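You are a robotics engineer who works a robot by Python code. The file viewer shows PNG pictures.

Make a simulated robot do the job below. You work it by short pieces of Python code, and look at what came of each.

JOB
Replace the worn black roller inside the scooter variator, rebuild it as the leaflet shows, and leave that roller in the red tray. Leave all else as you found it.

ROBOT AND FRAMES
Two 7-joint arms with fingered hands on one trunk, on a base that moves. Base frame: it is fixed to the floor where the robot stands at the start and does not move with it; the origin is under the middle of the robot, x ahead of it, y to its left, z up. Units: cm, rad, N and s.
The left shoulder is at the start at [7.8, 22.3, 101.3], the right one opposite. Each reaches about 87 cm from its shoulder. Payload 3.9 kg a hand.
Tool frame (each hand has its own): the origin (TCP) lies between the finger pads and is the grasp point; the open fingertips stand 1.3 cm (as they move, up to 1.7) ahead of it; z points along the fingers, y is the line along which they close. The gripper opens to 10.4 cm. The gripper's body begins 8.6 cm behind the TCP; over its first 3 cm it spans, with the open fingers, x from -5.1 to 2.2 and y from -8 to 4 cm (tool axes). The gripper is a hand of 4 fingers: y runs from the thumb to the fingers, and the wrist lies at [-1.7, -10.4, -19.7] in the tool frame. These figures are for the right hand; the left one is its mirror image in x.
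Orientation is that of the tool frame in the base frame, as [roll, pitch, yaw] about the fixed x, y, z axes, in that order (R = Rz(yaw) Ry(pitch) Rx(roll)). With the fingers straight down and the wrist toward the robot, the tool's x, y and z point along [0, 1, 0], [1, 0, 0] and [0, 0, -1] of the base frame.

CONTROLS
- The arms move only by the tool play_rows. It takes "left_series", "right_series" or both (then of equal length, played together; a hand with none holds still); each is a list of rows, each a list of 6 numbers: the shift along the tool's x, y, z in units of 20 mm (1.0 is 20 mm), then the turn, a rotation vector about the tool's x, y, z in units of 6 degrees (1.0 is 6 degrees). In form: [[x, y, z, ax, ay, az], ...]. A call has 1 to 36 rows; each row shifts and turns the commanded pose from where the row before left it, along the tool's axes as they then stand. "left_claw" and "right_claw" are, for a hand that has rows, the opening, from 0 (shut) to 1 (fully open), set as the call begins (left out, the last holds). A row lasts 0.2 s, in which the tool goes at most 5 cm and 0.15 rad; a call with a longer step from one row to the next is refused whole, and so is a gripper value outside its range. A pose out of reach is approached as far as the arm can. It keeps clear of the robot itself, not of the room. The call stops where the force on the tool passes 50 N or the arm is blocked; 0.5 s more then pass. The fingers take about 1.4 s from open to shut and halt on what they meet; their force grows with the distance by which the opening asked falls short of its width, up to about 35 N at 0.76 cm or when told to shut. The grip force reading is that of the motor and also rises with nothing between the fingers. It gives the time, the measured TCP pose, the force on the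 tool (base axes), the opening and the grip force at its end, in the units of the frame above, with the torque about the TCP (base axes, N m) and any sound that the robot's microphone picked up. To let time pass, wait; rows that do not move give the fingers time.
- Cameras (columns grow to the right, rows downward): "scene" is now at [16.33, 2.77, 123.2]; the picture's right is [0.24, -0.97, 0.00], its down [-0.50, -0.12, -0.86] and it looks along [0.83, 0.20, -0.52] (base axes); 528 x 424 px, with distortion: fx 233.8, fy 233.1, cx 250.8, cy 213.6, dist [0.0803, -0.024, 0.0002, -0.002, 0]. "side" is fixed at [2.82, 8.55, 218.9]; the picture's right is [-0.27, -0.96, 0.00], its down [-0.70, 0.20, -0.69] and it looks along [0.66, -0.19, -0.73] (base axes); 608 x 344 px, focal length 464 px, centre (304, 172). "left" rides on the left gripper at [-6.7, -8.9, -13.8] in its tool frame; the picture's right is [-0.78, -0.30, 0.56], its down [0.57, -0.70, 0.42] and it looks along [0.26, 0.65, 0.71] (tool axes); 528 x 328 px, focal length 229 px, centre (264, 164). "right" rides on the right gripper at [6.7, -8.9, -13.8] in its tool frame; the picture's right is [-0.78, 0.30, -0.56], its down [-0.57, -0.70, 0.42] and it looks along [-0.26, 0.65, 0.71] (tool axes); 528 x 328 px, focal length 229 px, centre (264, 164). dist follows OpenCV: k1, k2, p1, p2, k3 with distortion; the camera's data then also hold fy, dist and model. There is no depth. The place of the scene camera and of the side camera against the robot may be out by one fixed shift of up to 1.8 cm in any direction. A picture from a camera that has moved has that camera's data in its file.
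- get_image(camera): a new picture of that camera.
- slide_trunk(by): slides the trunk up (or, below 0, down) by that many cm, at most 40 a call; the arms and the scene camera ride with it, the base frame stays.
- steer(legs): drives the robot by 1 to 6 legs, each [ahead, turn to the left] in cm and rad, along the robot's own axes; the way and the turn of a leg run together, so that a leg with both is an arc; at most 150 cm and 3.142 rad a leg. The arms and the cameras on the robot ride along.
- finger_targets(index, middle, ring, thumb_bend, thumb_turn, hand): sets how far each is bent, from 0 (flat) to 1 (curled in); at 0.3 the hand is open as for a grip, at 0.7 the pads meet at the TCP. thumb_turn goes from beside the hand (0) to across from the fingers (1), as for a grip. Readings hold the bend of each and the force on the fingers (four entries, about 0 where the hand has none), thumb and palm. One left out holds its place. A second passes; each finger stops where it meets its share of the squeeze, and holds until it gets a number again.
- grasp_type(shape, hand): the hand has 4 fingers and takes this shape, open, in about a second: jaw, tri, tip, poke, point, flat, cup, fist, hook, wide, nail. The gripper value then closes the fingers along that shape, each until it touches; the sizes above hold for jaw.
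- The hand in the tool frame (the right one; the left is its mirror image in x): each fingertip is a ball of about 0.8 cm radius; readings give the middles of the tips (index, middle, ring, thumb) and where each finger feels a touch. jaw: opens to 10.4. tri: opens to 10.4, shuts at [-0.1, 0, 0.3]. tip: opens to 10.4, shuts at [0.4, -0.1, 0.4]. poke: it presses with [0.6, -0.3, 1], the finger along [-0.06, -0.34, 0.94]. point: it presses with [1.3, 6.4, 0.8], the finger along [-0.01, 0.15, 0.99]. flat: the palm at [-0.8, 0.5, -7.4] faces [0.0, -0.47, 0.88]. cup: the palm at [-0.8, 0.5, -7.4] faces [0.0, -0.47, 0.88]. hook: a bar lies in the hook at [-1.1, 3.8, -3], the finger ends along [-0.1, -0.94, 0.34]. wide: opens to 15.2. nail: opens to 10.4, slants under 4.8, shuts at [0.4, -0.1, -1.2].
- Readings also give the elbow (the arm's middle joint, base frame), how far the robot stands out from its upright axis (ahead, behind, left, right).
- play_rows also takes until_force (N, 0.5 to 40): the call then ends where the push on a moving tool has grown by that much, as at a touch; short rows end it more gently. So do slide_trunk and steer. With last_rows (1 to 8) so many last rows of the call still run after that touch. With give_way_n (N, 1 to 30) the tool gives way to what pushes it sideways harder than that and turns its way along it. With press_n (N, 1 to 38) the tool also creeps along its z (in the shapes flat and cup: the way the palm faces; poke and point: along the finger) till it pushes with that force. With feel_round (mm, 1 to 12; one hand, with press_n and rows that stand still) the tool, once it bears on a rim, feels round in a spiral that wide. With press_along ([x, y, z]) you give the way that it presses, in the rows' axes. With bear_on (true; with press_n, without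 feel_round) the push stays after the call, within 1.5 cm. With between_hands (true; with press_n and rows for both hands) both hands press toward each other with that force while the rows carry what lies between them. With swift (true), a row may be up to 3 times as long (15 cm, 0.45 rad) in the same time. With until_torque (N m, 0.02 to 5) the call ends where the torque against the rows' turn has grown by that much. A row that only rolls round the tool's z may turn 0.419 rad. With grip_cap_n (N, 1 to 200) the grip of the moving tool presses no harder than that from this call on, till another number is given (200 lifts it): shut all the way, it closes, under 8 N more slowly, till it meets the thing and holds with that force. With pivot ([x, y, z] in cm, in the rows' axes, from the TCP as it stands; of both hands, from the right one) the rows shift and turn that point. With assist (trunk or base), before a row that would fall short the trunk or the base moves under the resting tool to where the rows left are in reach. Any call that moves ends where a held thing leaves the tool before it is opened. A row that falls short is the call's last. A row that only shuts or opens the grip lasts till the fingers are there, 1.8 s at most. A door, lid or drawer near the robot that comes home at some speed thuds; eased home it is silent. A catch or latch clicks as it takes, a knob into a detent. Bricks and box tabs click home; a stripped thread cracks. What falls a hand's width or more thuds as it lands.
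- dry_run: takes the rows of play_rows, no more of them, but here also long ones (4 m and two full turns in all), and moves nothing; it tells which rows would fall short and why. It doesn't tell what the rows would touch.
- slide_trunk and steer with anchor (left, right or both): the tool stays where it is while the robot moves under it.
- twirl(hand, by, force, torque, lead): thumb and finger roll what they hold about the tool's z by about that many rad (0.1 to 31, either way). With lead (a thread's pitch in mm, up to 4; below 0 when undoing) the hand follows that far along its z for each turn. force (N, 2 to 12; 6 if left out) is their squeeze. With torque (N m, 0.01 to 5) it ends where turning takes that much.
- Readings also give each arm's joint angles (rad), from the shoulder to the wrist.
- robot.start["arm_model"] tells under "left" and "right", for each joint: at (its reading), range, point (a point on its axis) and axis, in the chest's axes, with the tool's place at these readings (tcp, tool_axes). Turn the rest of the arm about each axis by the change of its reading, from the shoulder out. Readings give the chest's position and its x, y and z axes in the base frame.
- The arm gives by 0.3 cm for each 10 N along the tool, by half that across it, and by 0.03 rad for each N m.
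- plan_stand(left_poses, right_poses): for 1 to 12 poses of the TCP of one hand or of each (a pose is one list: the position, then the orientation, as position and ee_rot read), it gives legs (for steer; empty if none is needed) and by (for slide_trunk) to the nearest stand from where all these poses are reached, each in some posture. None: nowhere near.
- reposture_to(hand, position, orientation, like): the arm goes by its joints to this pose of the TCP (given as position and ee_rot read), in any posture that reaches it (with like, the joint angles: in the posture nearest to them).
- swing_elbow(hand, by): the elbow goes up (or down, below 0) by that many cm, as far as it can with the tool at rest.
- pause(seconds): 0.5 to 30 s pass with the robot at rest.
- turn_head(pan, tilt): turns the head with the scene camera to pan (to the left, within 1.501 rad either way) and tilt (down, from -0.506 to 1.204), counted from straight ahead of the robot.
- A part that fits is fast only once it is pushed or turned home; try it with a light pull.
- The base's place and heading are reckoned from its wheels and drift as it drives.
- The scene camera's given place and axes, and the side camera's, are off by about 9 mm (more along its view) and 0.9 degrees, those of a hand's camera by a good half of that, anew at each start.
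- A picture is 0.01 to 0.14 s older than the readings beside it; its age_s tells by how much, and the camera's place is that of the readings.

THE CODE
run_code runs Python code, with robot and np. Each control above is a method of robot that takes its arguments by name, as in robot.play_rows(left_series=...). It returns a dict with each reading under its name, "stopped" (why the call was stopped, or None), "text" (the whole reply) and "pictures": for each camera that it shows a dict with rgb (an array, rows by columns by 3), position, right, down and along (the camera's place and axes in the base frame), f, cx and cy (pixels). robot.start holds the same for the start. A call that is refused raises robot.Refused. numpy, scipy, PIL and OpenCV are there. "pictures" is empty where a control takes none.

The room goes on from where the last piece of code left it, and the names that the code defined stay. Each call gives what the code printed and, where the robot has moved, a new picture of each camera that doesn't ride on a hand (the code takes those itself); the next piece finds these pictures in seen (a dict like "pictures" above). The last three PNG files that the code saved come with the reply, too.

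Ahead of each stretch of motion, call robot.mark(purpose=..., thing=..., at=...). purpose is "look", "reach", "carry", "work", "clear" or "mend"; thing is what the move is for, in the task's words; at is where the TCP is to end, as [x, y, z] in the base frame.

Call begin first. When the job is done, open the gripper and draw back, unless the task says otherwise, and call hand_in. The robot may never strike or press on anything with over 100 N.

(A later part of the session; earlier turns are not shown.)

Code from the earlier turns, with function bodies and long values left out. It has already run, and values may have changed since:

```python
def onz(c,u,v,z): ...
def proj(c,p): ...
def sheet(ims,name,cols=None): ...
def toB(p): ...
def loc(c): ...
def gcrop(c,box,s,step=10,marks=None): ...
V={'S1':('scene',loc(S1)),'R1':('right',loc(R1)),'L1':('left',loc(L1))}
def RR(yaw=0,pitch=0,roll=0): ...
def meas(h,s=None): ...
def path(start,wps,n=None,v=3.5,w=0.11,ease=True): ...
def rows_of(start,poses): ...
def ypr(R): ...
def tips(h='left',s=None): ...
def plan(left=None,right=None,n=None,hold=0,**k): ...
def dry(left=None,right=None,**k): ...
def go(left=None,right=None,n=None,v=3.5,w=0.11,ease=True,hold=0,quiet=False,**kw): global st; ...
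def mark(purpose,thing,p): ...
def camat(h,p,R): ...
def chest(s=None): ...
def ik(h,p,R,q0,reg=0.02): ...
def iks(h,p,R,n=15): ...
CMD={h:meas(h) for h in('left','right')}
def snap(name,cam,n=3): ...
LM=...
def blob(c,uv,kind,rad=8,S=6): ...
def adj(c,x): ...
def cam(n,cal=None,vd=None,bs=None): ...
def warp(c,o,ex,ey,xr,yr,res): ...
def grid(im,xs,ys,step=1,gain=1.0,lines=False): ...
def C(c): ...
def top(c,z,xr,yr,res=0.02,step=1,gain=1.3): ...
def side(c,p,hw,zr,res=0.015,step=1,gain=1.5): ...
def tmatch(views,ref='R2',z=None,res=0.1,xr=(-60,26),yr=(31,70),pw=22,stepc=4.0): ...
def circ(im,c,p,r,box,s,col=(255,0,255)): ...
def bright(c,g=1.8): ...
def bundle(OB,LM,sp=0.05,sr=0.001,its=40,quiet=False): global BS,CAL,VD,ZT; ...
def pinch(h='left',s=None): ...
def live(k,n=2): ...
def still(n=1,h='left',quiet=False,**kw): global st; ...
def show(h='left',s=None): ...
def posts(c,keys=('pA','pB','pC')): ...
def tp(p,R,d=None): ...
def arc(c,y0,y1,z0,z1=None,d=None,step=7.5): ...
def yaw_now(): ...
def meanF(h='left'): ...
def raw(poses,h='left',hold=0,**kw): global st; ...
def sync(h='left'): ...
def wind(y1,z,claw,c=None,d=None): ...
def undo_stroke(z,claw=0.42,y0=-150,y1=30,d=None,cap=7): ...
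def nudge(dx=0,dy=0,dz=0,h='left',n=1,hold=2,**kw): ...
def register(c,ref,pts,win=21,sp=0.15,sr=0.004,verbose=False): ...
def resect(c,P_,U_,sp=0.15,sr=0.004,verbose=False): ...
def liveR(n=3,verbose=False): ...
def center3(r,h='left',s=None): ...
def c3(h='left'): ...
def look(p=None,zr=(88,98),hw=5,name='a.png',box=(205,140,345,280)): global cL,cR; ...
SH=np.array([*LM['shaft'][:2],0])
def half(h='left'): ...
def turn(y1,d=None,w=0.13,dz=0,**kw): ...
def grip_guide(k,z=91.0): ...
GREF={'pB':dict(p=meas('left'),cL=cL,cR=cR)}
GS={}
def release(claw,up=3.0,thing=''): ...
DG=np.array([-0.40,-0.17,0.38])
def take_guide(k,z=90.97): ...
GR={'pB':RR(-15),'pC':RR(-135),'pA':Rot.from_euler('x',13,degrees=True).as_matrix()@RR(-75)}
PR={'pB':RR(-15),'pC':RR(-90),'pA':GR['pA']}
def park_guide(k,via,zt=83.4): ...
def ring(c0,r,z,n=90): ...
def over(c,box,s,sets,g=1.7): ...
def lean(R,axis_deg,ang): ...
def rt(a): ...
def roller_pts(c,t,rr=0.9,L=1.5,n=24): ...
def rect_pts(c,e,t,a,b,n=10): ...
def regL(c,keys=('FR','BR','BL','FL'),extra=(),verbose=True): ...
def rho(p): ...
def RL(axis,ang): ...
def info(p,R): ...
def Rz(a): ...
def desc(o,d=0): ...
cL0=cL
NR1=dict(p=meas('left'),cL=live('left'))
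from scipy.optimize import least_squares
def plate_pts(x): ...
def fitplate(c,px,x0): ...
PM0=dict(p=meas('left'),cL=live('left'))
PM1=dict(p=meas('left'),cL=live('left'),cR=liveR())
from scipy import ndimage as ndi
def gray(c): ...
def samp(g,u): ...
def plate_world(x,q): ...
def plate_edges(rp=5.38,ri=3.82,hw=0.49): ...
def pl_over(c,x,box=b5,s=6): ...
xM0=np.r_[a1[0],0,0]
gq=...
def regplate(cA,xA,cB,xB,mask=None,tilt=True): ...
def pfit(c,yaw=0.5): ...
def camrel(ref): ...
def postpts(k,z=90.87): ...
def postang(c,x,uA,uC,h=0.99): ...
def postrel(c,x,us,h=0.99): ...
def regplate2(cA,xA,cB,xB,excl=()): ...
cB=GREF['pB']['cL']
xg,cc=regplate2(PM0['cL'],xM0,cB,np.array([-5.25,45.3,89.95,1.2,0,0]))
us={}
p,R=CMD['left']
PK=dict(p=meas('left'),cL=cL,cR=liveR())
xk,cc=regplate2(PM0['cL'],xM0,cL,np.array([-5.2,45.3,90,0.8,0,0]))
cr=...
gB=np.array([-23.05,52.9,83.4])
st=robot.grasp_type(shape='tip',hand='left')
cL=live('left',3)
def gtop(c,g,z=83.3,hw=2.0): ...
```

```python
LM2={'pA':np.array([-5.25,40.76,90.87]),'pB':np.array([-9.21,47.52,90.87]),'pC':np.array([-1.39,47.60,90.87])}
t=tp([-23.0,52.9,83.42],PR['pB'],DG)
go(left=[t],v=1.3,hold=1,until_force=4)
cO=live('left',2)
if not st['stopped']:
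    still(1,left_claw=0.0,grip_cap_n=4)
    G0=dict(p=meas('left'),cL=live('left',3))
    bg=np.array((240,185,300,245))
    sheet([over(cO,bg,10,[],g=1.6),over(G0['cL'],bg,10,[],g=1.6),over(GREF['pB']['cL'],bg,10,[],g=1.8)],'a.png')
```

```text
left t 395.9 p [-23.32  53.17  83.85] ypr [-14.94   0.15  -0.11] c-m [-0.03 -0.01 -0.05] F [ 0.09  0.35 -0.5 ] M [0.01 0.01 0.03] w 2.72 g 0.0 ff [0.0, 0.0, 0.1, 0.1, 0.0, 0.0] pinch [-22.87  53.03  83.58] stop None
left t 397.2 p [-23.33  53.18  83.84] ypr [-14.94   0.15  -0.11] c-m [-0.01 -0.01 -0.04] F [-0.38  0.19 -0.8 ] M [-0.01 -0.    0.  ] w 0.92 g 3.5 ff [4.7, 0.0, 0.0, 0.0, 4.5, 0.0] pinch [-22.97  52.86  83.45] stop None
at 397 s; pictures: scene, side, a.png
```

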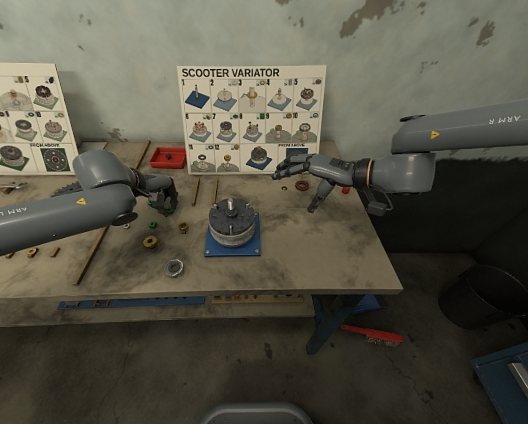

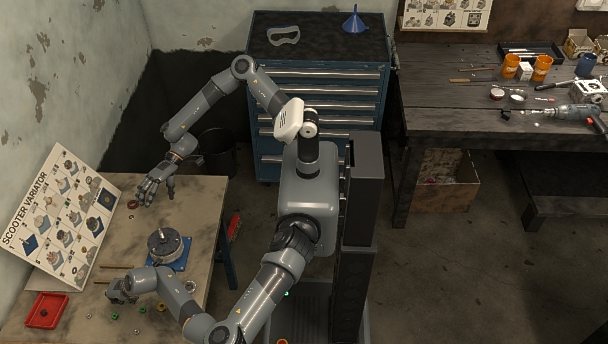

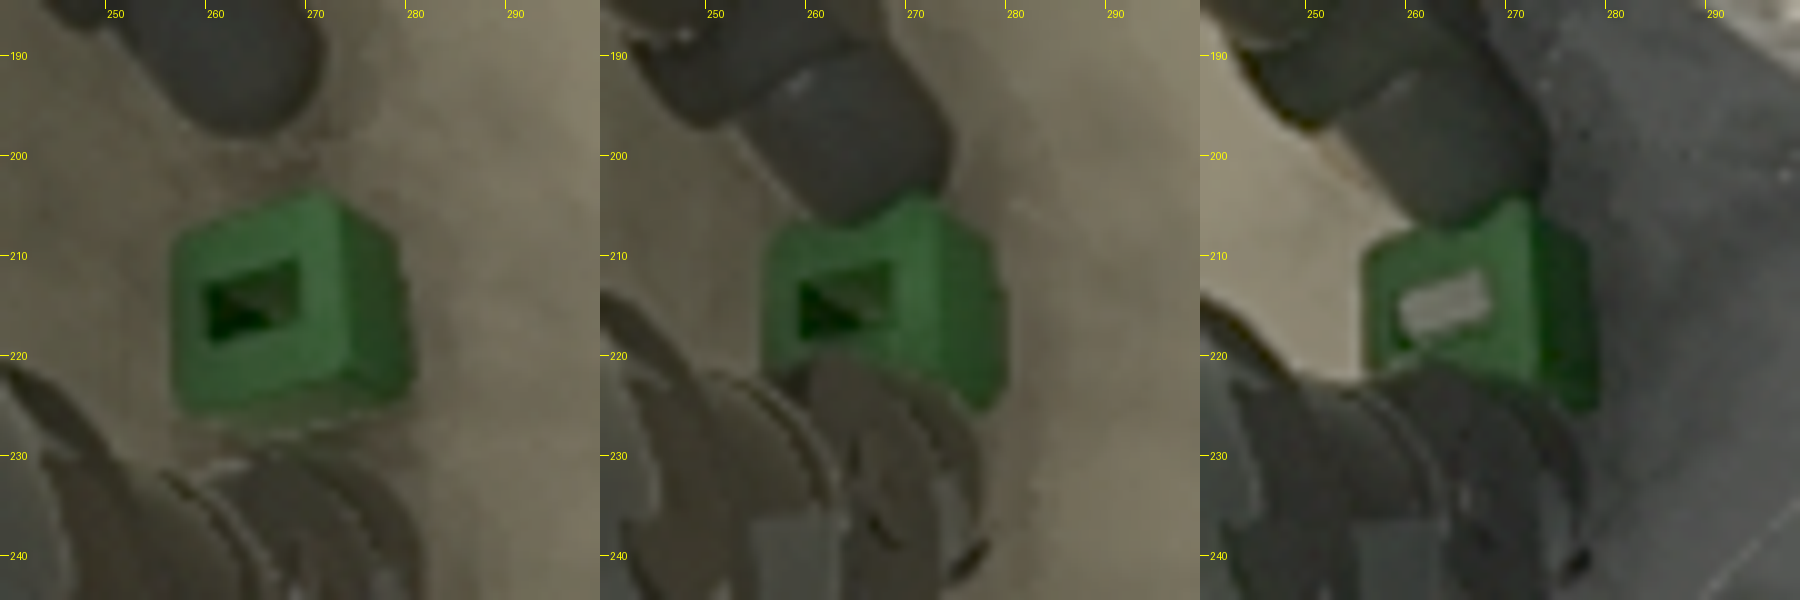

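```python
k='pB';R=GR[k];pS=GREF[k]['p'][0]+(LM2[k]-LM[k])*[1,1,0]
mark('carry','green guide',pS)
p=CMD['left'][0]
go(left=[(p+[0,0,2.5],R),(np.array([-20.5,52,90.5]),R),(np.array([-14,49.6,94.6]),R),(pS+[-0.6,0.25,3.3],R),(pS+[0,0,2.35],R)],v=2.8,hold=2)
cL=live('left',4);cR=liveR();cS=live('scene',3)
def ppts(k,z=90.87,a=0.4,b=0.2,c=None,n=6):
    c=np.r_[LM2[k][:2],z] if c is None else c;e,t=rt({'pA':270,'pB':150,'pC':30}[k])
    s=np.linspace(-1,1,n)[:,None]
    return np.vstack([c+s*a*e+b*t,c+s*a*e-b*t,c+a*e+s*b*t,c-a*e+s*b*t])
bg2=np.array((245,190,305,250))
sheet([over(cL,bg2,12,[(ppts(k),(255,0,0))],g=1.7),side(cS,LM2[k],2.5,(89.5,94.5),5/720)],'a.png')
```

```text
left t 399.8 p [-9.29 47.8  93.47] ypr [-14.94   0.15  -0.11] c-m [-0.22 -0.07  0.2 ] F [ 0.   -0.32 -0.1 ] M [-0.05  0.02  0.01] w 0.83 g 4.1 ff [4.5, 0.0, 0.0, 0.1, 4.5, 0.0] pinch [-8.93 47.48 93.08] stop None
at 400 s; pictures: scene, side, a.png
```

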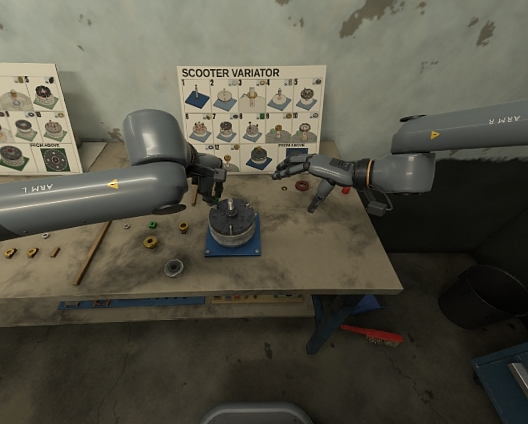

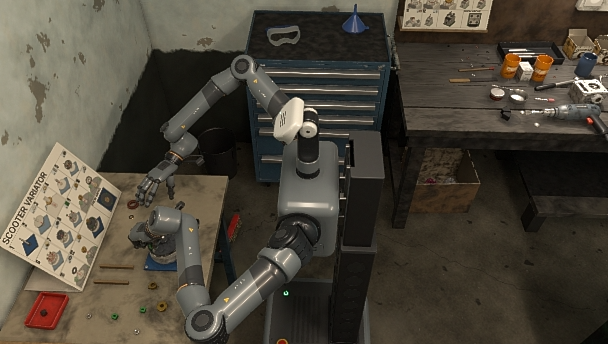

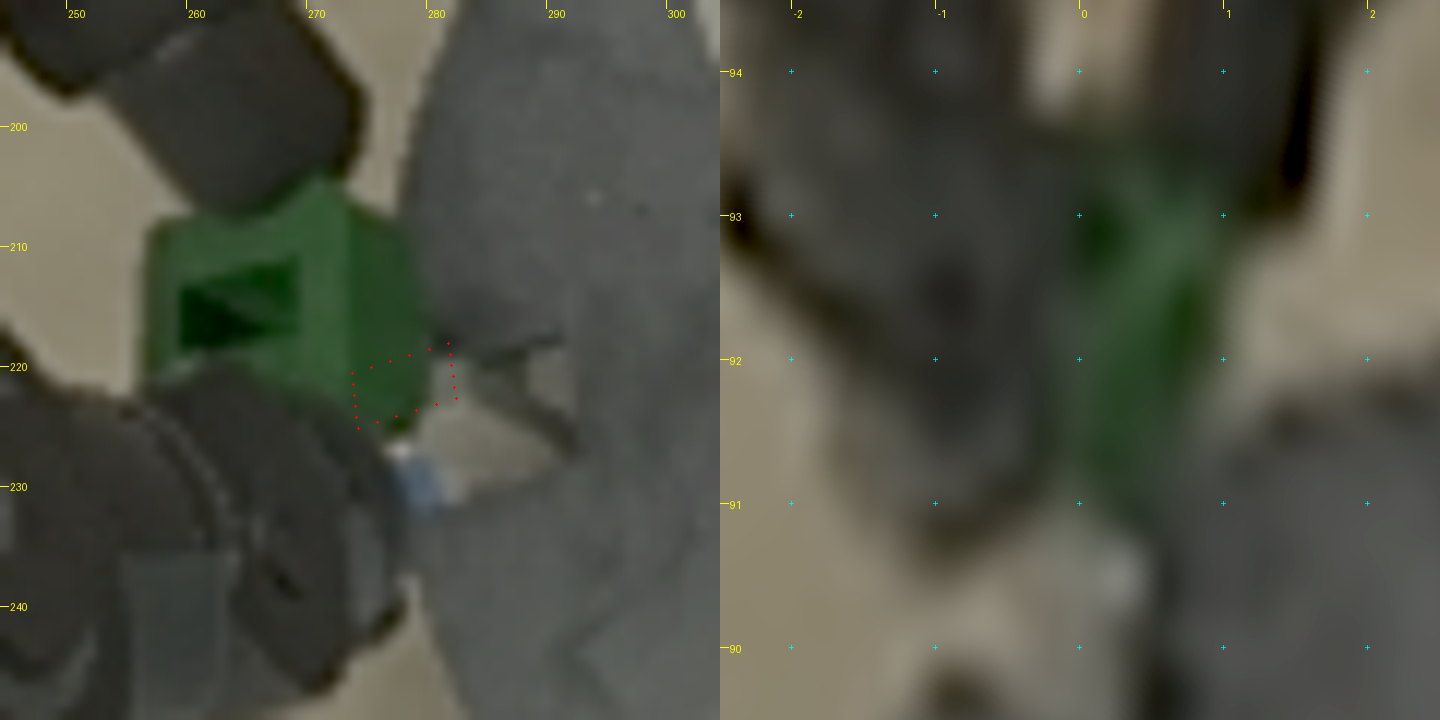

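```python
gq2=np.array([[x,y,0] for x in np.arange(-5.2,5.2,0.06) for y in np.arange(-5.2,5.2,0.06)])
r_=np.hypot(gq2[:,0],gq2[:,1]);gq2=gq2[(r_>1.7)&(r_<5.0)]
for A in(30,150,270):
    e=np.array([np.cos(np.radians(A)),np.sin(np.radians(A)),0]);t=np.array([-e[1],e[0],0]);gq2=gq2[~((gq2@e>2.9)&(abs(gq2@t)<1.3))]
cK=PK['cL'];ZP=89.95
def occ(c,P,cyl):
    # cyl: list of (cx,cy,r,z0,z1)
    m=np.zeros(len(P),bool);o=c['position']
    for cx,cy,r,z0,z1 in cyl:
        for z in np.linspace(z0,z1,12):
            s=(z-P[:,2])/(o[2]-P[:,2]);Q=P+s[:,None]*(o-P);m|=np.hypot(Q[:,0]-cx,Q[:,1]-cy)<r
    return m
CYL=[(SH[0],SH[1],1.0,90,95),(SH[0],SH[1],1.7,90,91)]+[(v[0],v[1],1.5,90,91.1) for v in LM2.values()]
def handmask(u): return (u[:,0]<284)|(u[:,0]>520)|(u[:,1]>320)|(u[:,1]<8)
def regP(c,verbose=True,hm=handmask):
    def hp(c,s): g=np.log(gray(c)+10);return ndi.gaussian_filter(g,s)-ndi.gaussian_filter(g,4)
    P=gq2+[-5.22,45.32,ZP];P=P[~occ(cK,P,CYL)&~occ(c,P,CYL)];P=P[~hm(proj(c,P))]
    x=np.zeros(6)
    for s in(1.6,1.0,0.7):
        a=samp(hp(cK,s),proj(cK,P));gB=hp(c,s)
        f=lambda y:np.r_[samp(gB,proj(adj(c,y),P))-a,y[3:]/0.003*0.15,y[:3]/0.2*0.02]
        x=least_squares(f,x,loss='soft_l1',f_scale=0.02,x_scale=[.1,.1,.1,.003,.003,.003]).x
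    d=adj(c,x)
    if verbose: print('regP n',len(P),'shift',d['position']-c['position'],'rot',np.degrees(x[3:]),'cc',np.corrcoef(a,samp(gB,proj(d,P)))[0,1].round(2))
    return d
cLr=regP(cL);cBr=regP(GREF['pB']['cL'])
def axes(c): return np.array([c['right'],c['down'],c['along']])
gw=onz(cBr,263.9,214.6,90.87);print('GREF post in PK frame',gw,'cam height',cBr['position'][2]-90.87)
HG=cBr['position'][2]-90.87
hole=onz(cLr,264.3,215.0,cLr['position'][2]-HG);print('hole',hole,hole-LM2['pB'])
sheet([over(cLr,bg2,12,[(ppts(k),(255,0,0)),(ppts(k,c=hole,a=0.46,b=0.26),(255,255,0)),(ppts(k,z=89.95),(0,255,255))],g=1.7),side(cR,LM2[k],2.5,(89.5,94.5),5/720)],'a.png')
```

```text
regP n 11606 shift [-0.08  0.03  0.09] rot [ 0.18 -0.02  0.03] cc 0.95
regP n 10279 shift [ 0.07  0.04 -0.04] rot [ 0.03 -0.01  0.46] cc 0.91
GREF post in PK frame [-9.17 47.62 90.87] cam height 14.408509509628487
hole [-9.28 47.59 93.07] [-0.07  0.07  2.2 ]
at 400 s; pictures: a.png
```

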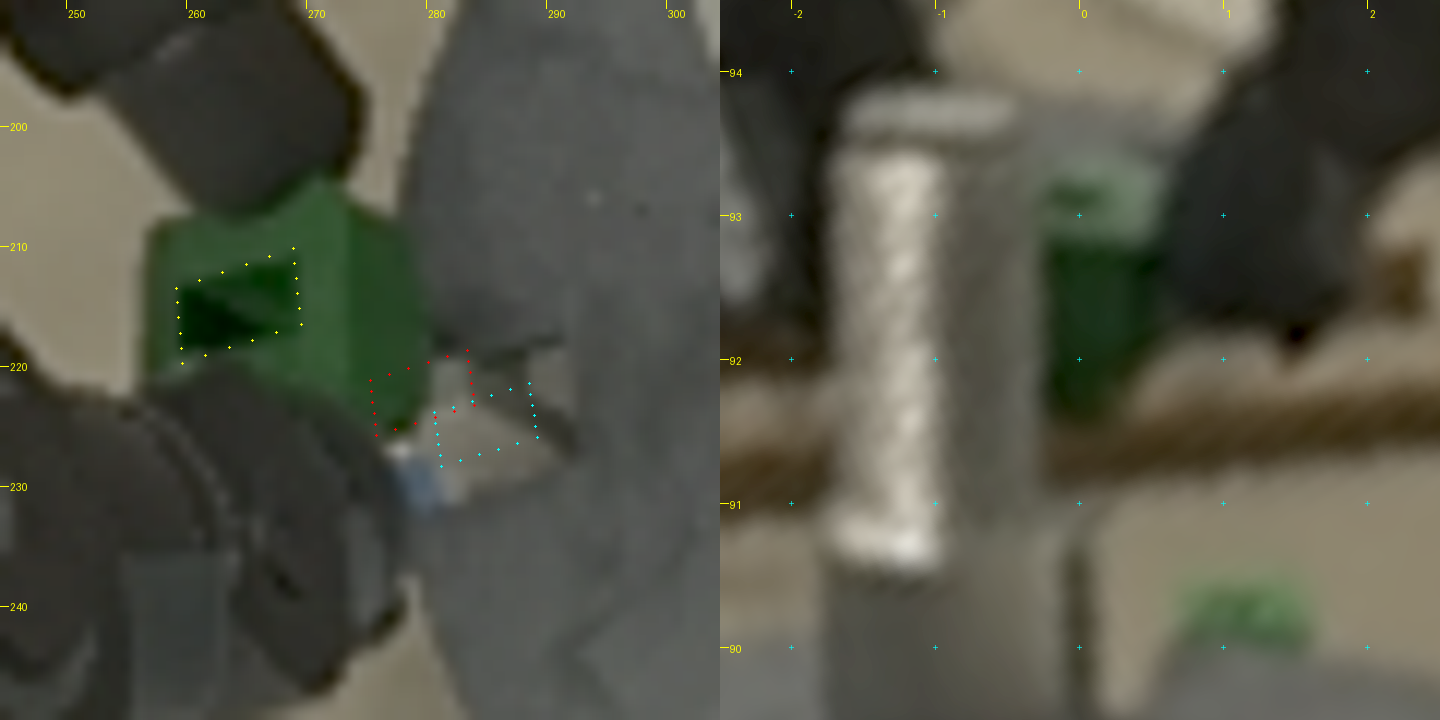

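```python
def gdown(dx,dy,dz,f=2.5):
    p,R=CMD['left'];q=p+[dx,dy,0]
    go(left=[(q+[0,0,-0.4],R),(q+[0,0,dz],R)] if dz<-0.6 else [(q+[0,0,dz],R)],v=0.45,hold=2,until_force=f)
    if st['stopped']: CMD['left']=(np.r_[q[:2],meas('left')[0][2]],R)
gdown(0.03,-0.02,-2.3)
cL=live('left',4);cR=liveR();cLr=regP(cL)
print('top z',cLr['position'][2]-HG)
sheet([over(cLr,bg2,10,[(ppts(k),(255,0,0))],g=1.7),over(cBr,bg2,10,[(ppts(k),(255,0,0))],g=1.7),side(cR,LM2[k],2.5,(89,94),5/600)],'a.png')
```

```text
left t 402.1 p [-9.43 47.71 91.57] ypr [-14.94   0.15  -0.11] c-m [0. 0. 0.] F [0.31 0.32 1.6 ] M [0.02 0.03 0.01] w 0.78 g 4.0 ff [4.6, 0.0, 0.0, 0.0, 4.9, 0.0] pinch [-9.07 47.39 91.18] stop stopped in row 9 (left hand): the force on the tool changed by as much as was asked; the commanded pose now lies on the row's line, as far along as the tool got
    ["stopped in row 9 (left hand): the force on the tool changed by as much as was asked; the commanded pose now lies on the row's line, as far along as the tool got"]
regP n 10357 shift [ 0.73 -0.3  -0.33] rot [-0.5  -2.56  2.19] cc 0.91
top z 90.70258004780138
at 402 s; pictures: scene, side, a.png
```

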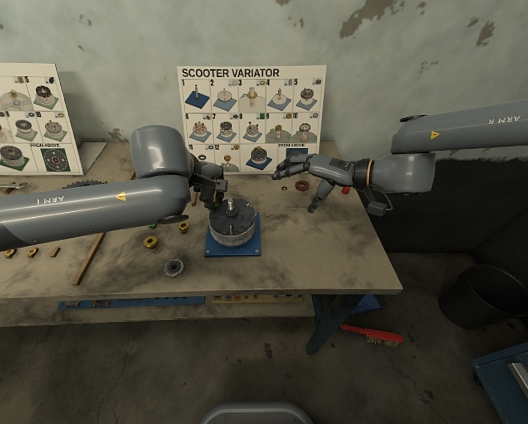

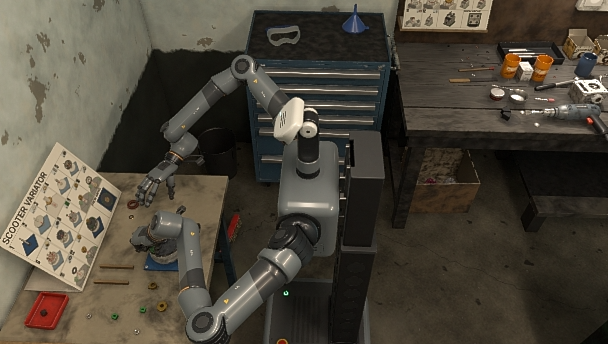

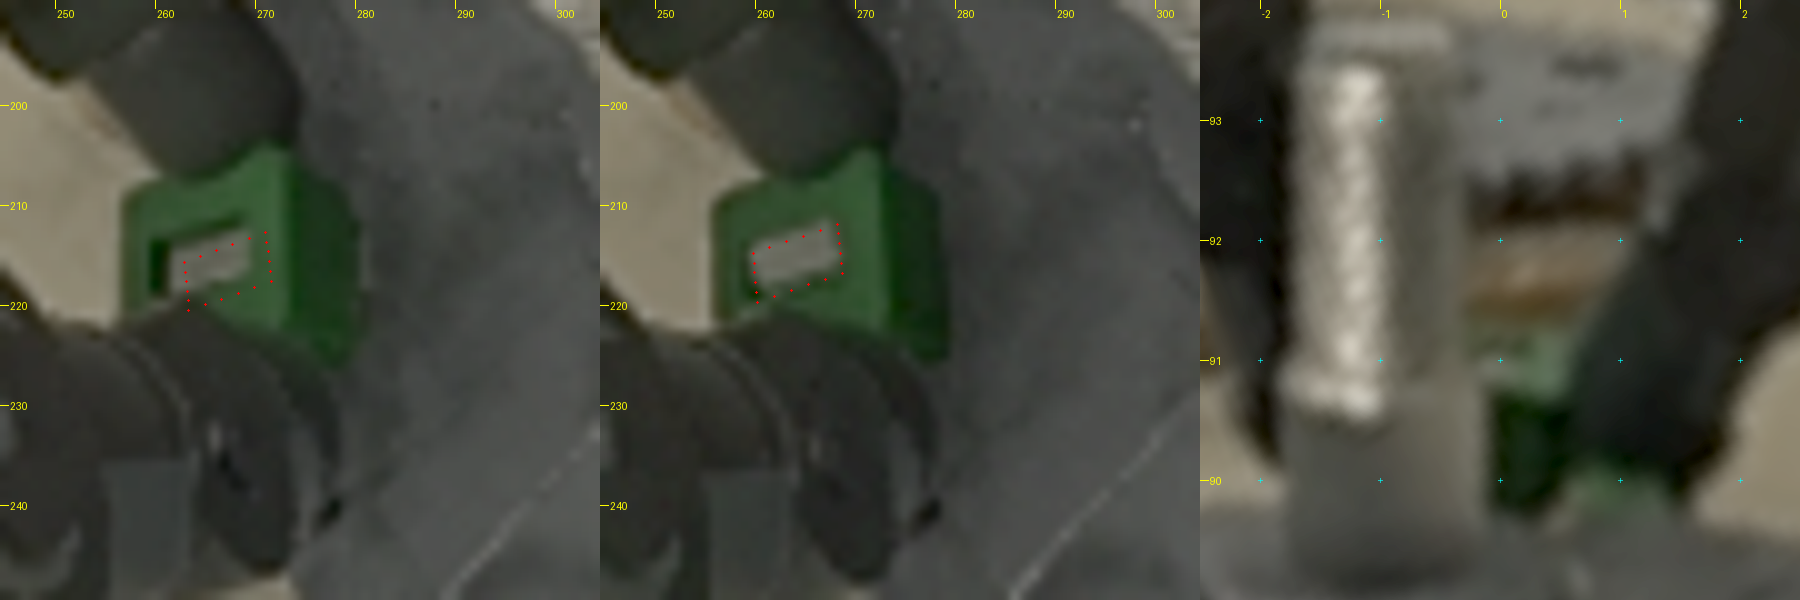

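```python
cS=live('scene',3)
sheet([top(cL,89.95,(-11.5,1),(39,51.5),0.014,gain=2),top(GREF['pB']['cL'],89.95,(-11.5,1),(39,51.5),0.014,gain=2)],'a.png')
sheet([side(cR,SH,6.5,(86,93),13/950),side(PK['cR'],SH,6.5,(86,93),13/950),side(GREF['pB']['cR'],SH,6.5,(86,93),13/950),side(cS,SH,6.5,(86,93),13/950)],'b.png',2)
```

```text
at 402 s; pictures: a.png, b.png
```

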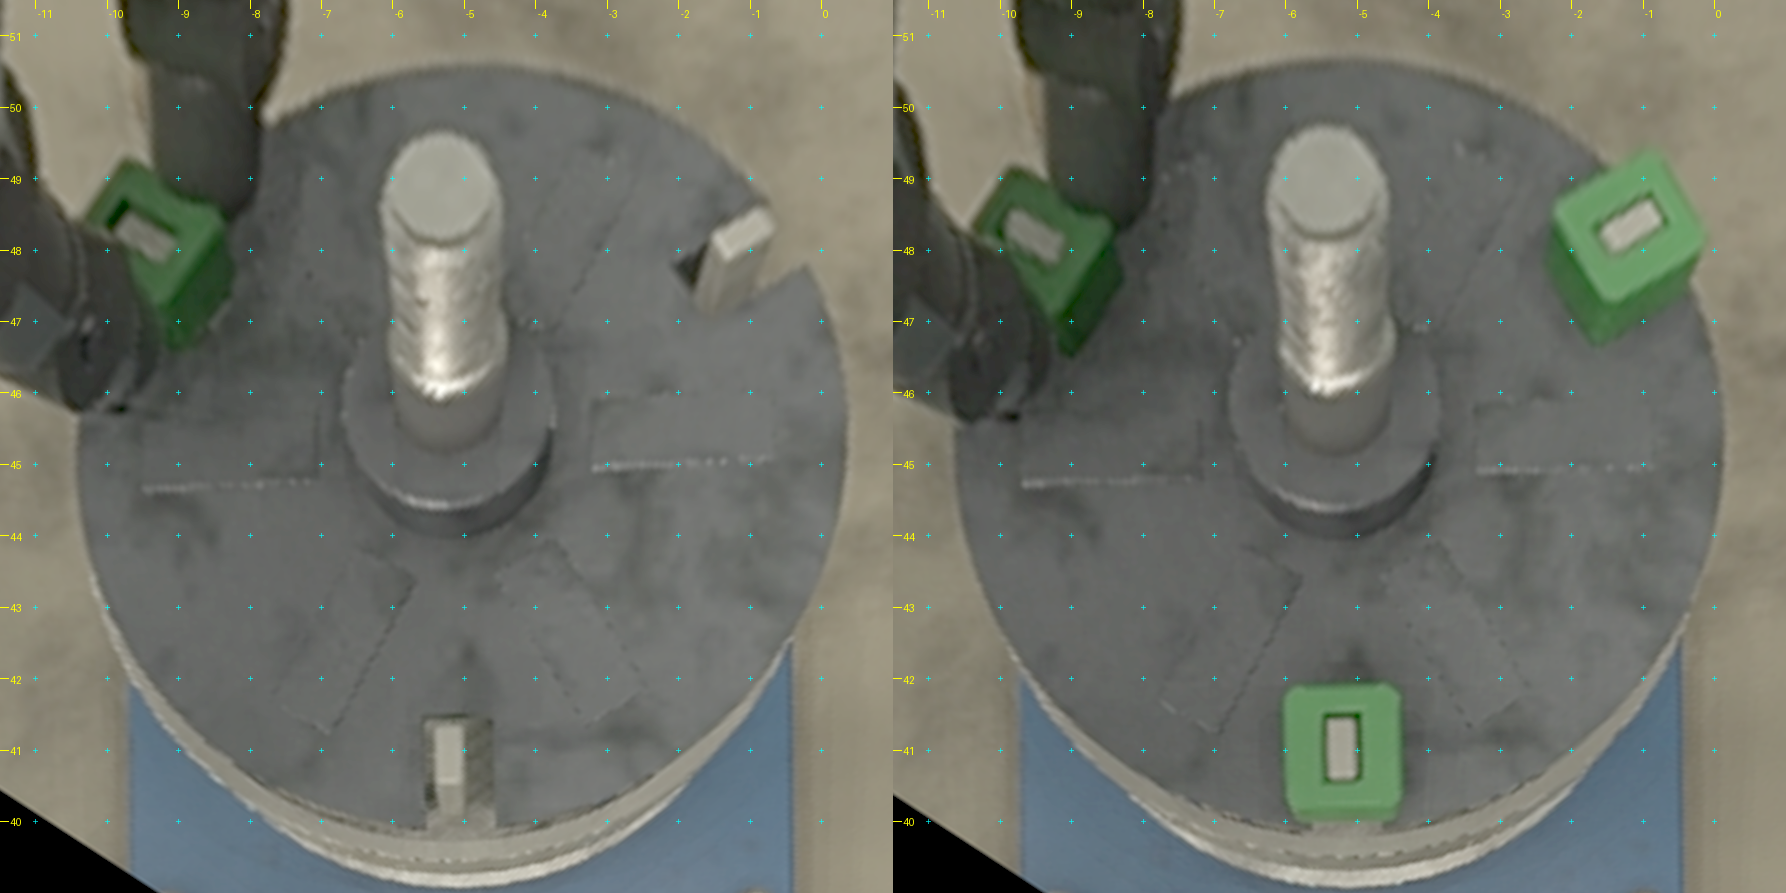

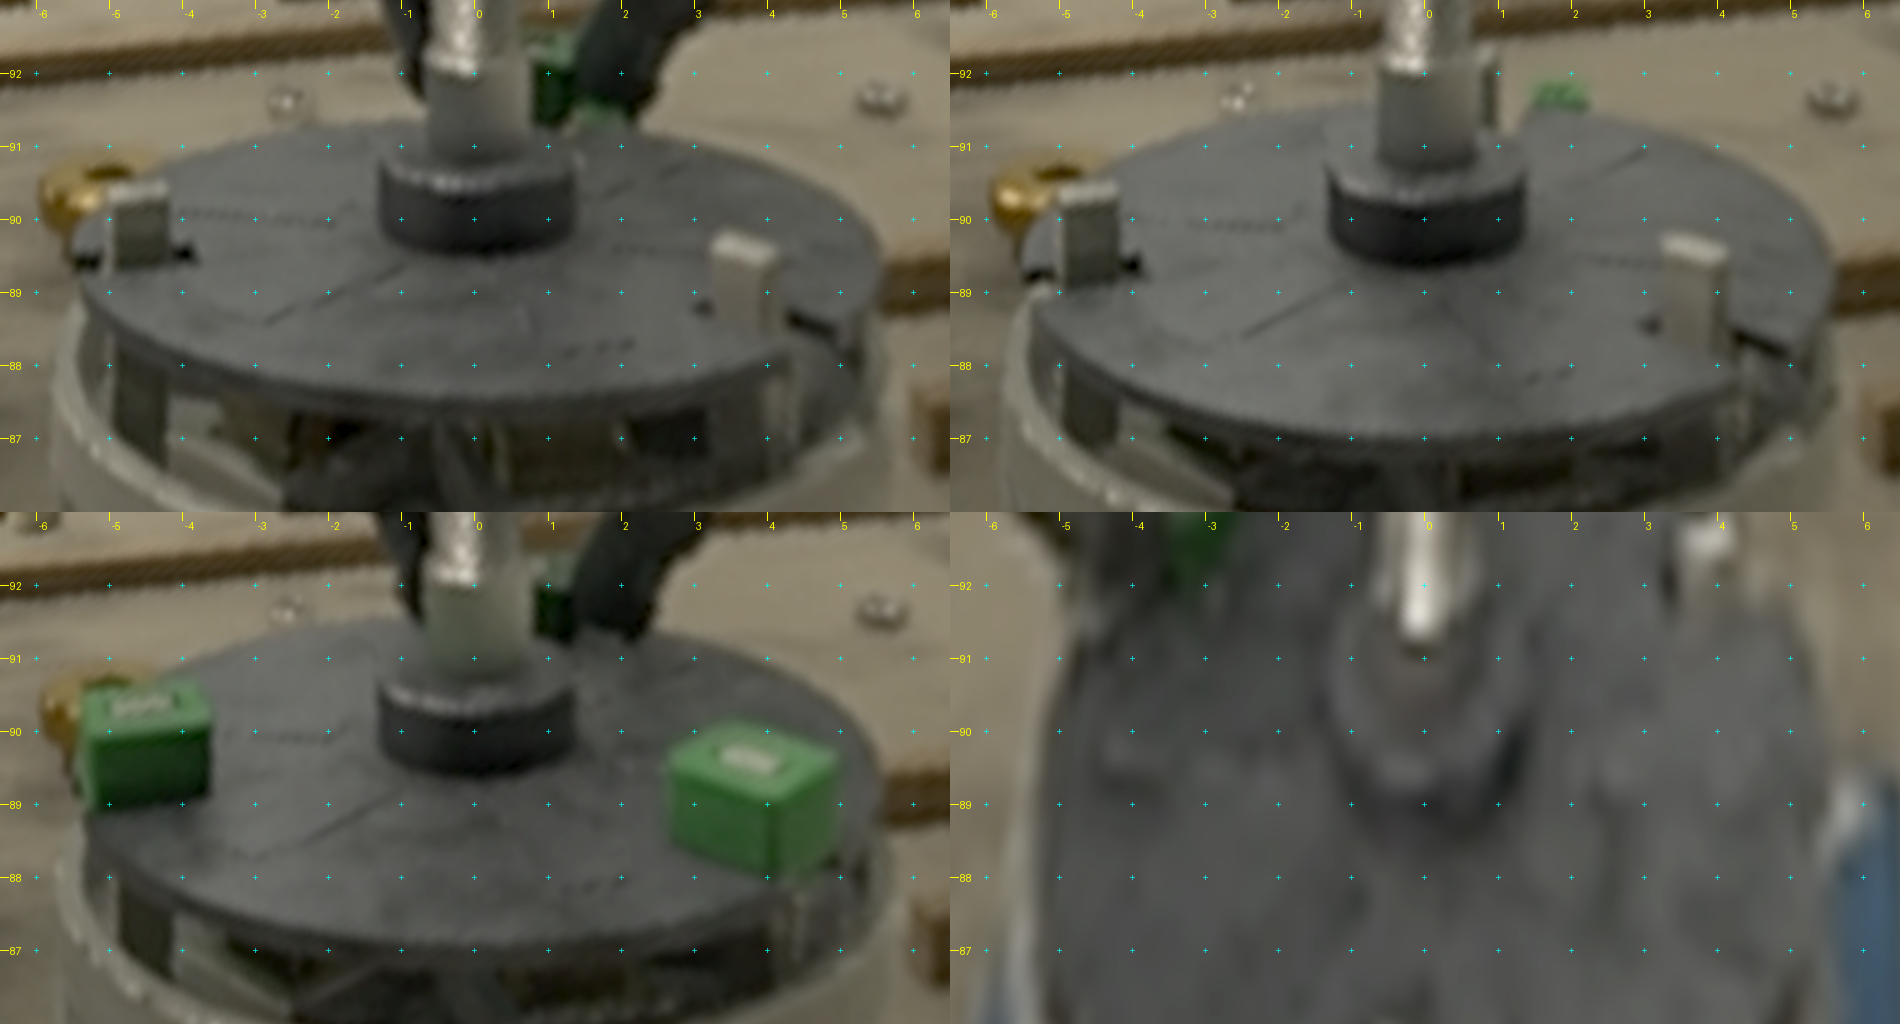

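```python
p,R=CMD['left'];d60=np.array([0.5,0.866,0])
mark('mend','green guide',p+[0,0,-0.25])
go(left=[(p+0.10*d60+[0,0,0.4],R)],n=2,hold=2)
cL=live('left',4);cR=liveR();cLr=regP(cL)
print('top z',cLr['position'][2]-HG,meanF())
sheet([over(cLr,bg2,10,[(ppts(k),(255,0,0))],g=2.0),over(cBr,bg2,10,[(ppts(k),(255,0,0))],g=2.0),side(cR,LM2[k],2.5,(89,94),5/600)],'a.png')
```

```text
left t 403.2 p [-9.4  47.9  91.82] ypr [-14.94   0.15  -0.11] c-m [-0.03 -0.11  0.15] F [ 0.06 -0.19 -0.5 ] M [ 0.03 -0.04  0.03] w 0.62 g 3.4 ff [4.8, 0.1, 0.0, 0.0, 5.1, 0.0] pinch [-9.04 47.55 91.36] stop None
regP n 10573 shift [0.03 0.11 0.08] rot [-0.17 -0.13 -0.36] cc 0.93
top z 91.37705409643029 [-0.42 -0.42  0.18]
at 403 s; pictures: scene, side, a.png
```

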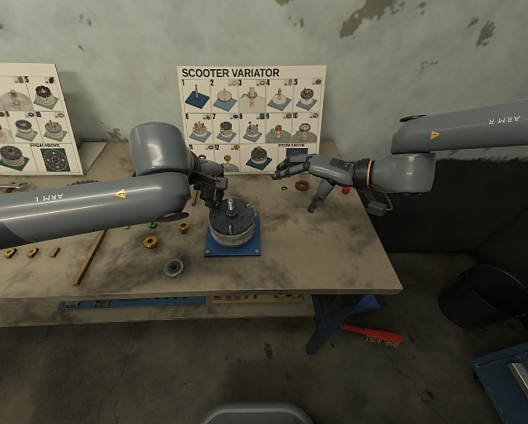

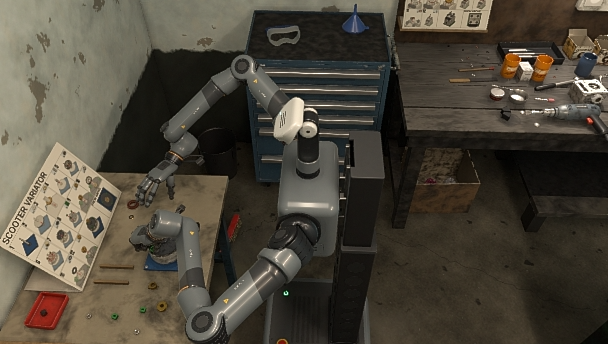

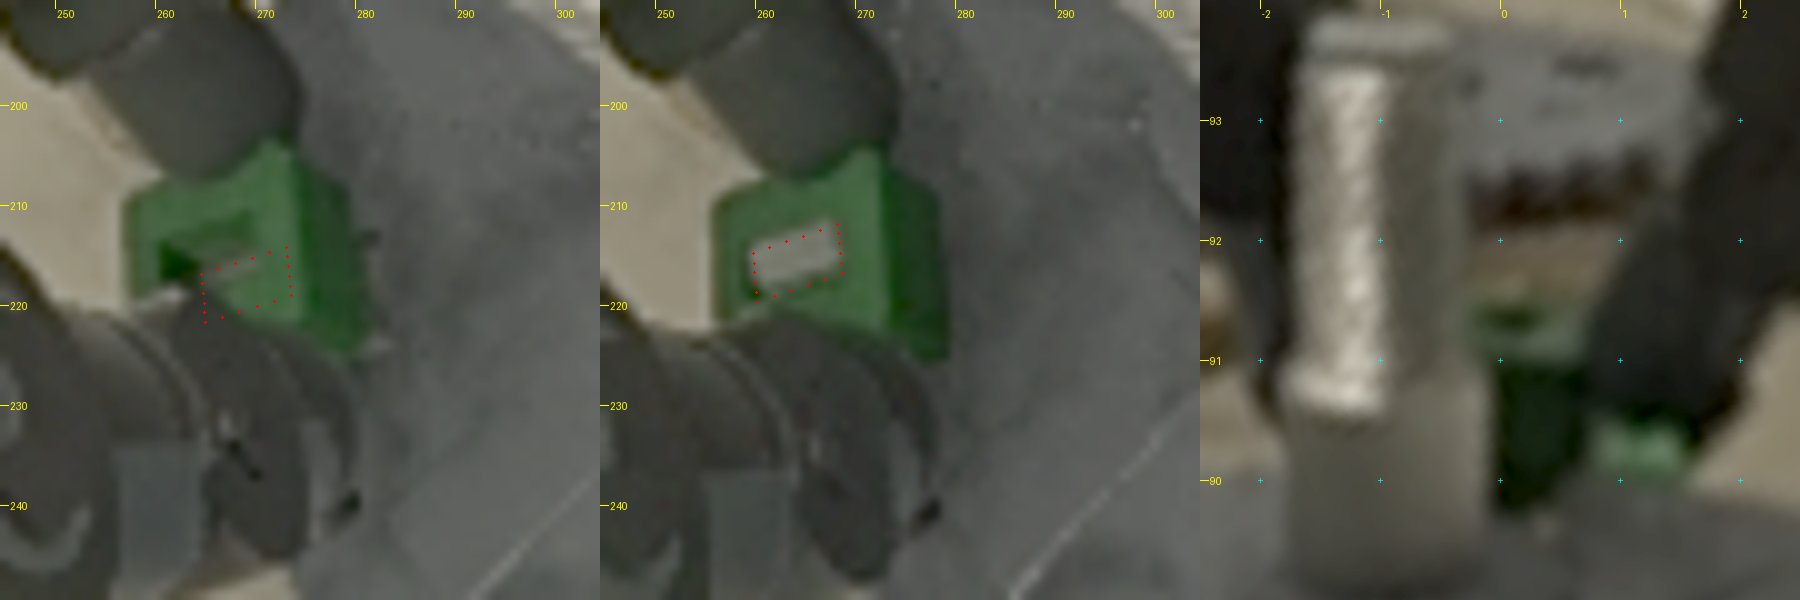

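```python
mark('carry','green guide',CMD['left'][0]+[0,0,-0.55])
gdown(0,0,-0.55,f=2.5)
cL=live('left',4);cR=liveR();cLr=regP(cL)
print('top z',cLr['position'][2]-HG,meanF())
sheet([over(cLr,bg2,10,[(ppts(k),(255,0,0))],g=2.0),over(cBr,bg2,10,[(ppts(k),(255,0,0))],g=2.0),side(cR,SH,6.5,(86,96),13/750)],'a.png')
```

```text
left t 404.6 p [-9.48 47.93 91.55] ypr [-14.94   0.15  -0.11] c-m [0. 0. 0.] F [0.88 0.2  1.4 ] M [ 0.01 -0.04  0.03] w 0.67 g 4.0 ff [5.0, 0.0, 0.1, 0.0, 4.9, 0.0] pinch [-9.16 47.63 91.13] stop stopped in row 4 (left hand): the force on the tool changed by as much as was asked; the commanded pose now lies on the row's line, as far along as the tool got
    ["stopped in row 4 (left hand): the force on the tool changed by as much as was asked; the commanded pose now lies on the row's line, as far along as the tool got"]
regP n 10384 shift [ 0.84 -0.37 -0.28] rot [-0.18 -2.97  1.89] cc 0.91
top z 90.645496510175 [-0.88  0.08  2.37]
at 405 s; pictures: scene, side
```

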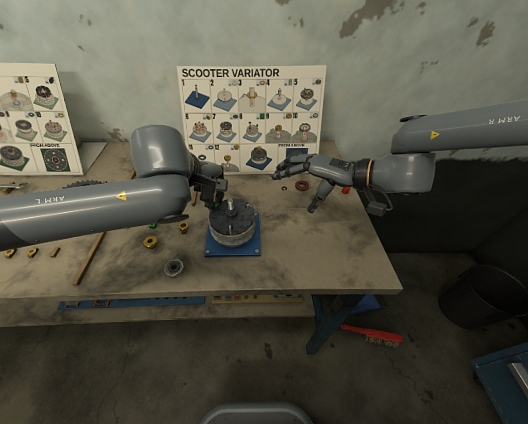

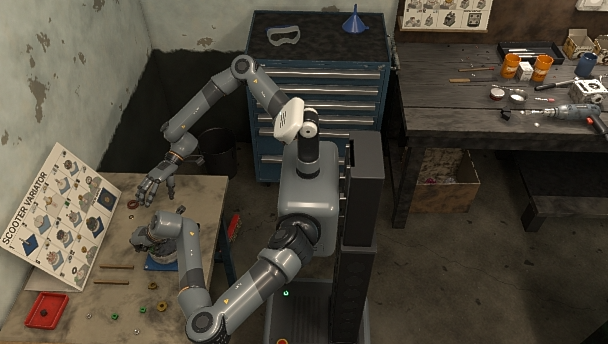

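```python
sheet([over(cL,bg2,10,[],g=2.4),over(cBr,bg2,10,[],g=2.4),side(cR,LM2[k],2.5,(88.5,93.5),5/600,gain=2.2)],'a.png')
# geometry of the parked guides as seen by the right camera and earlier hand pictures
ims=[]
for kk in('pB','pC','pA'):
    c=GS[kk]['cL'];ims.append(over(c,bg2,10,[],g=2.0))
sheet(ims,'b.png')
print(list(V.keys()))
c=NR1['cL'];c2=cL0
sheet([gcrop(bright(NR1['cL'],1.8),(120,268,200,328),11),gcrop(bright(PM1['cL'],1.8),(330,228,528,328),5)],'c.png')
```

```text
['S1', 'R1', 'L1', 'S2', 'R2', 'L2', 'R3', 'L3', 'S3', 'R4', 'L4', 'S4', 'L5', 'L6', 'L7', 'L8', 'R8', 'L9', 'L10', 'L11', 'L12', 'L13', 'L14', 'S5', 'L15', 'L16', 'S6']
at 405 s; pictures: a.png, b.png, c.png
```

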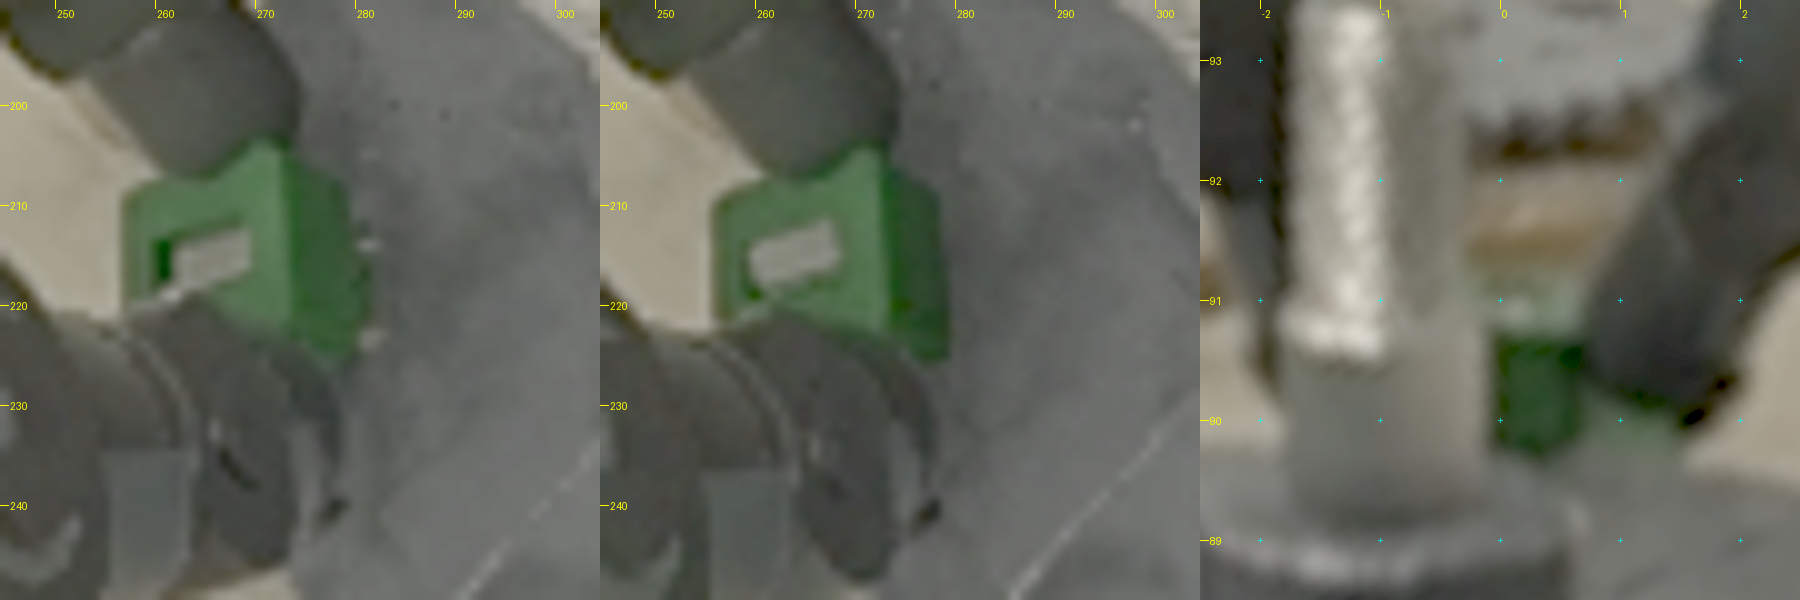

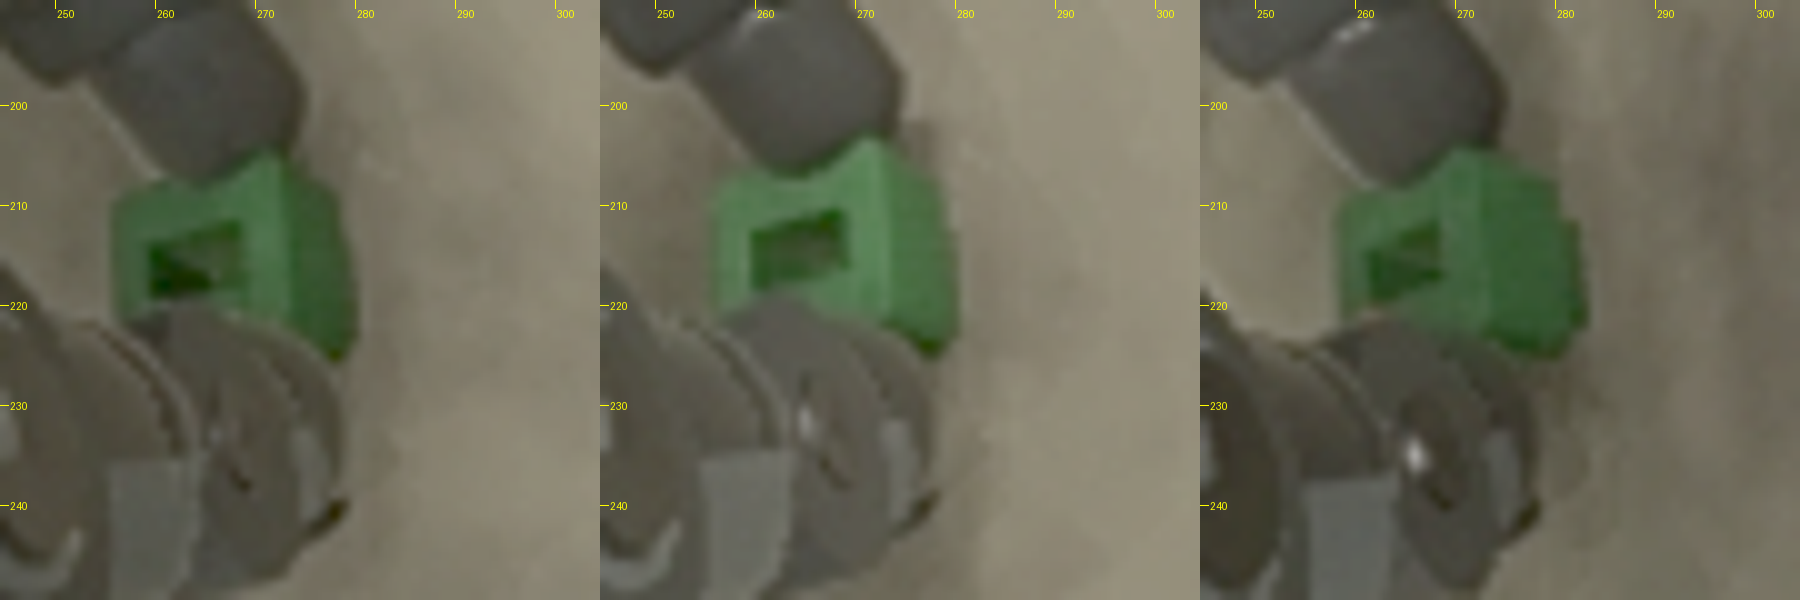

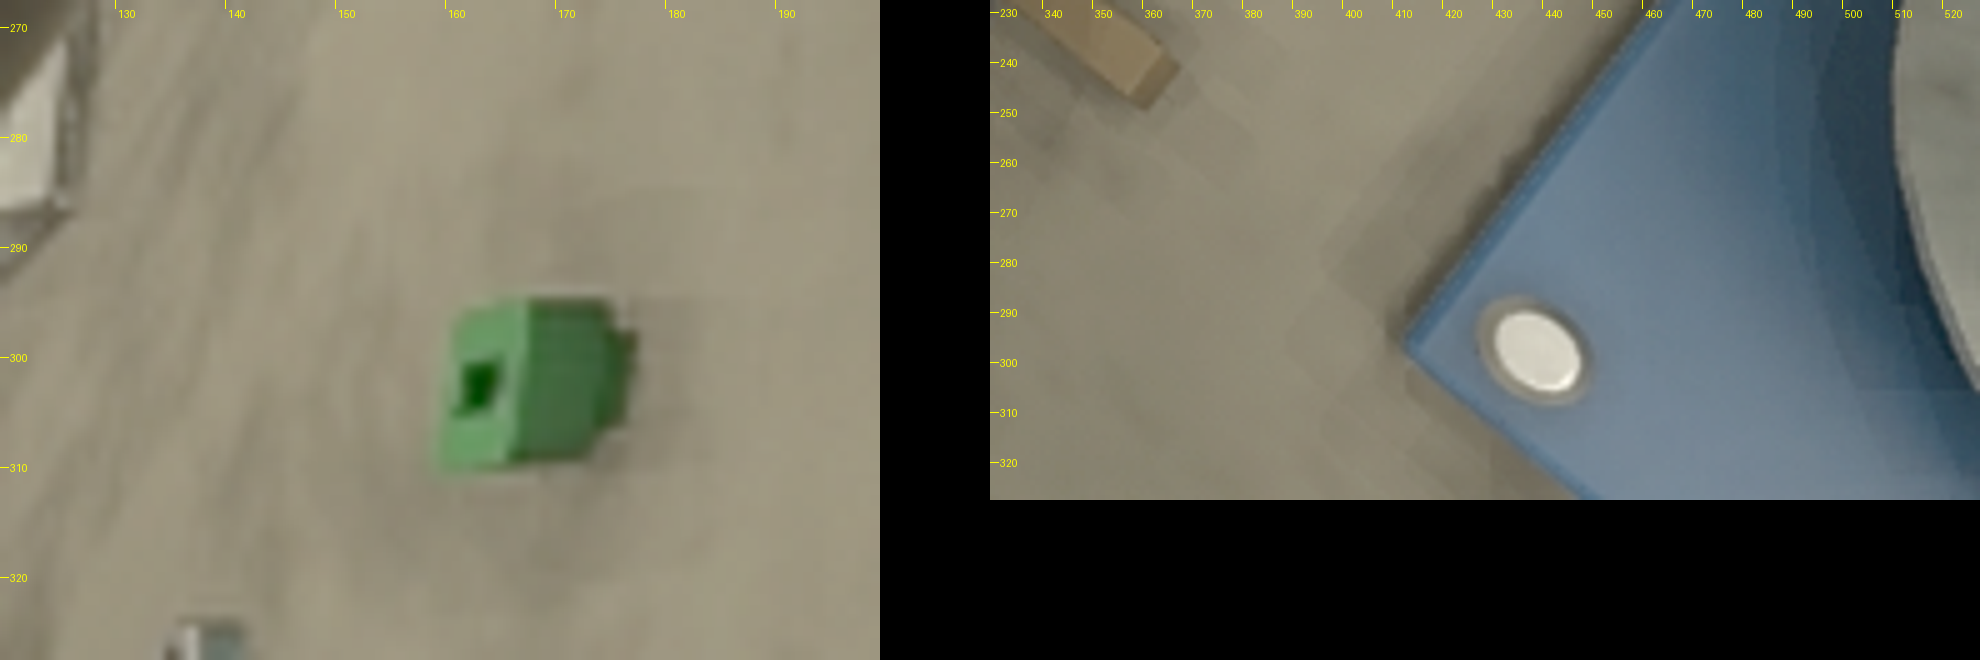

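```python
def warpRT(c,cen,A,z,hw=1.4,res=0.005,gain=2.2):
    e=np.array([np.cos(np.radians(A)),np.sin(np.radians(A)),0]);t=np.array([-e[1],e[0],0])
    return grid(*warp(c,[cen[0],cen[1],z],-e,-t,(-hw,hw),(-hw,hw),res),0.5,gain)
sheet([warpRT(cL,LM2['pB'],151,91.1),warpRT(cBr,LM2['pB'],151,90.87),warpRT(cK,LM2['pB'],151,89.95),warpRT(cK,LM2['pB'],151,90.87),warpRT(cBr,LM2['pA'],271,90.87),warpRT(cBr,LM2['pC'],31,90.87)],'a.png',3)
```

```text
at 405 s; pictures: a.png
```

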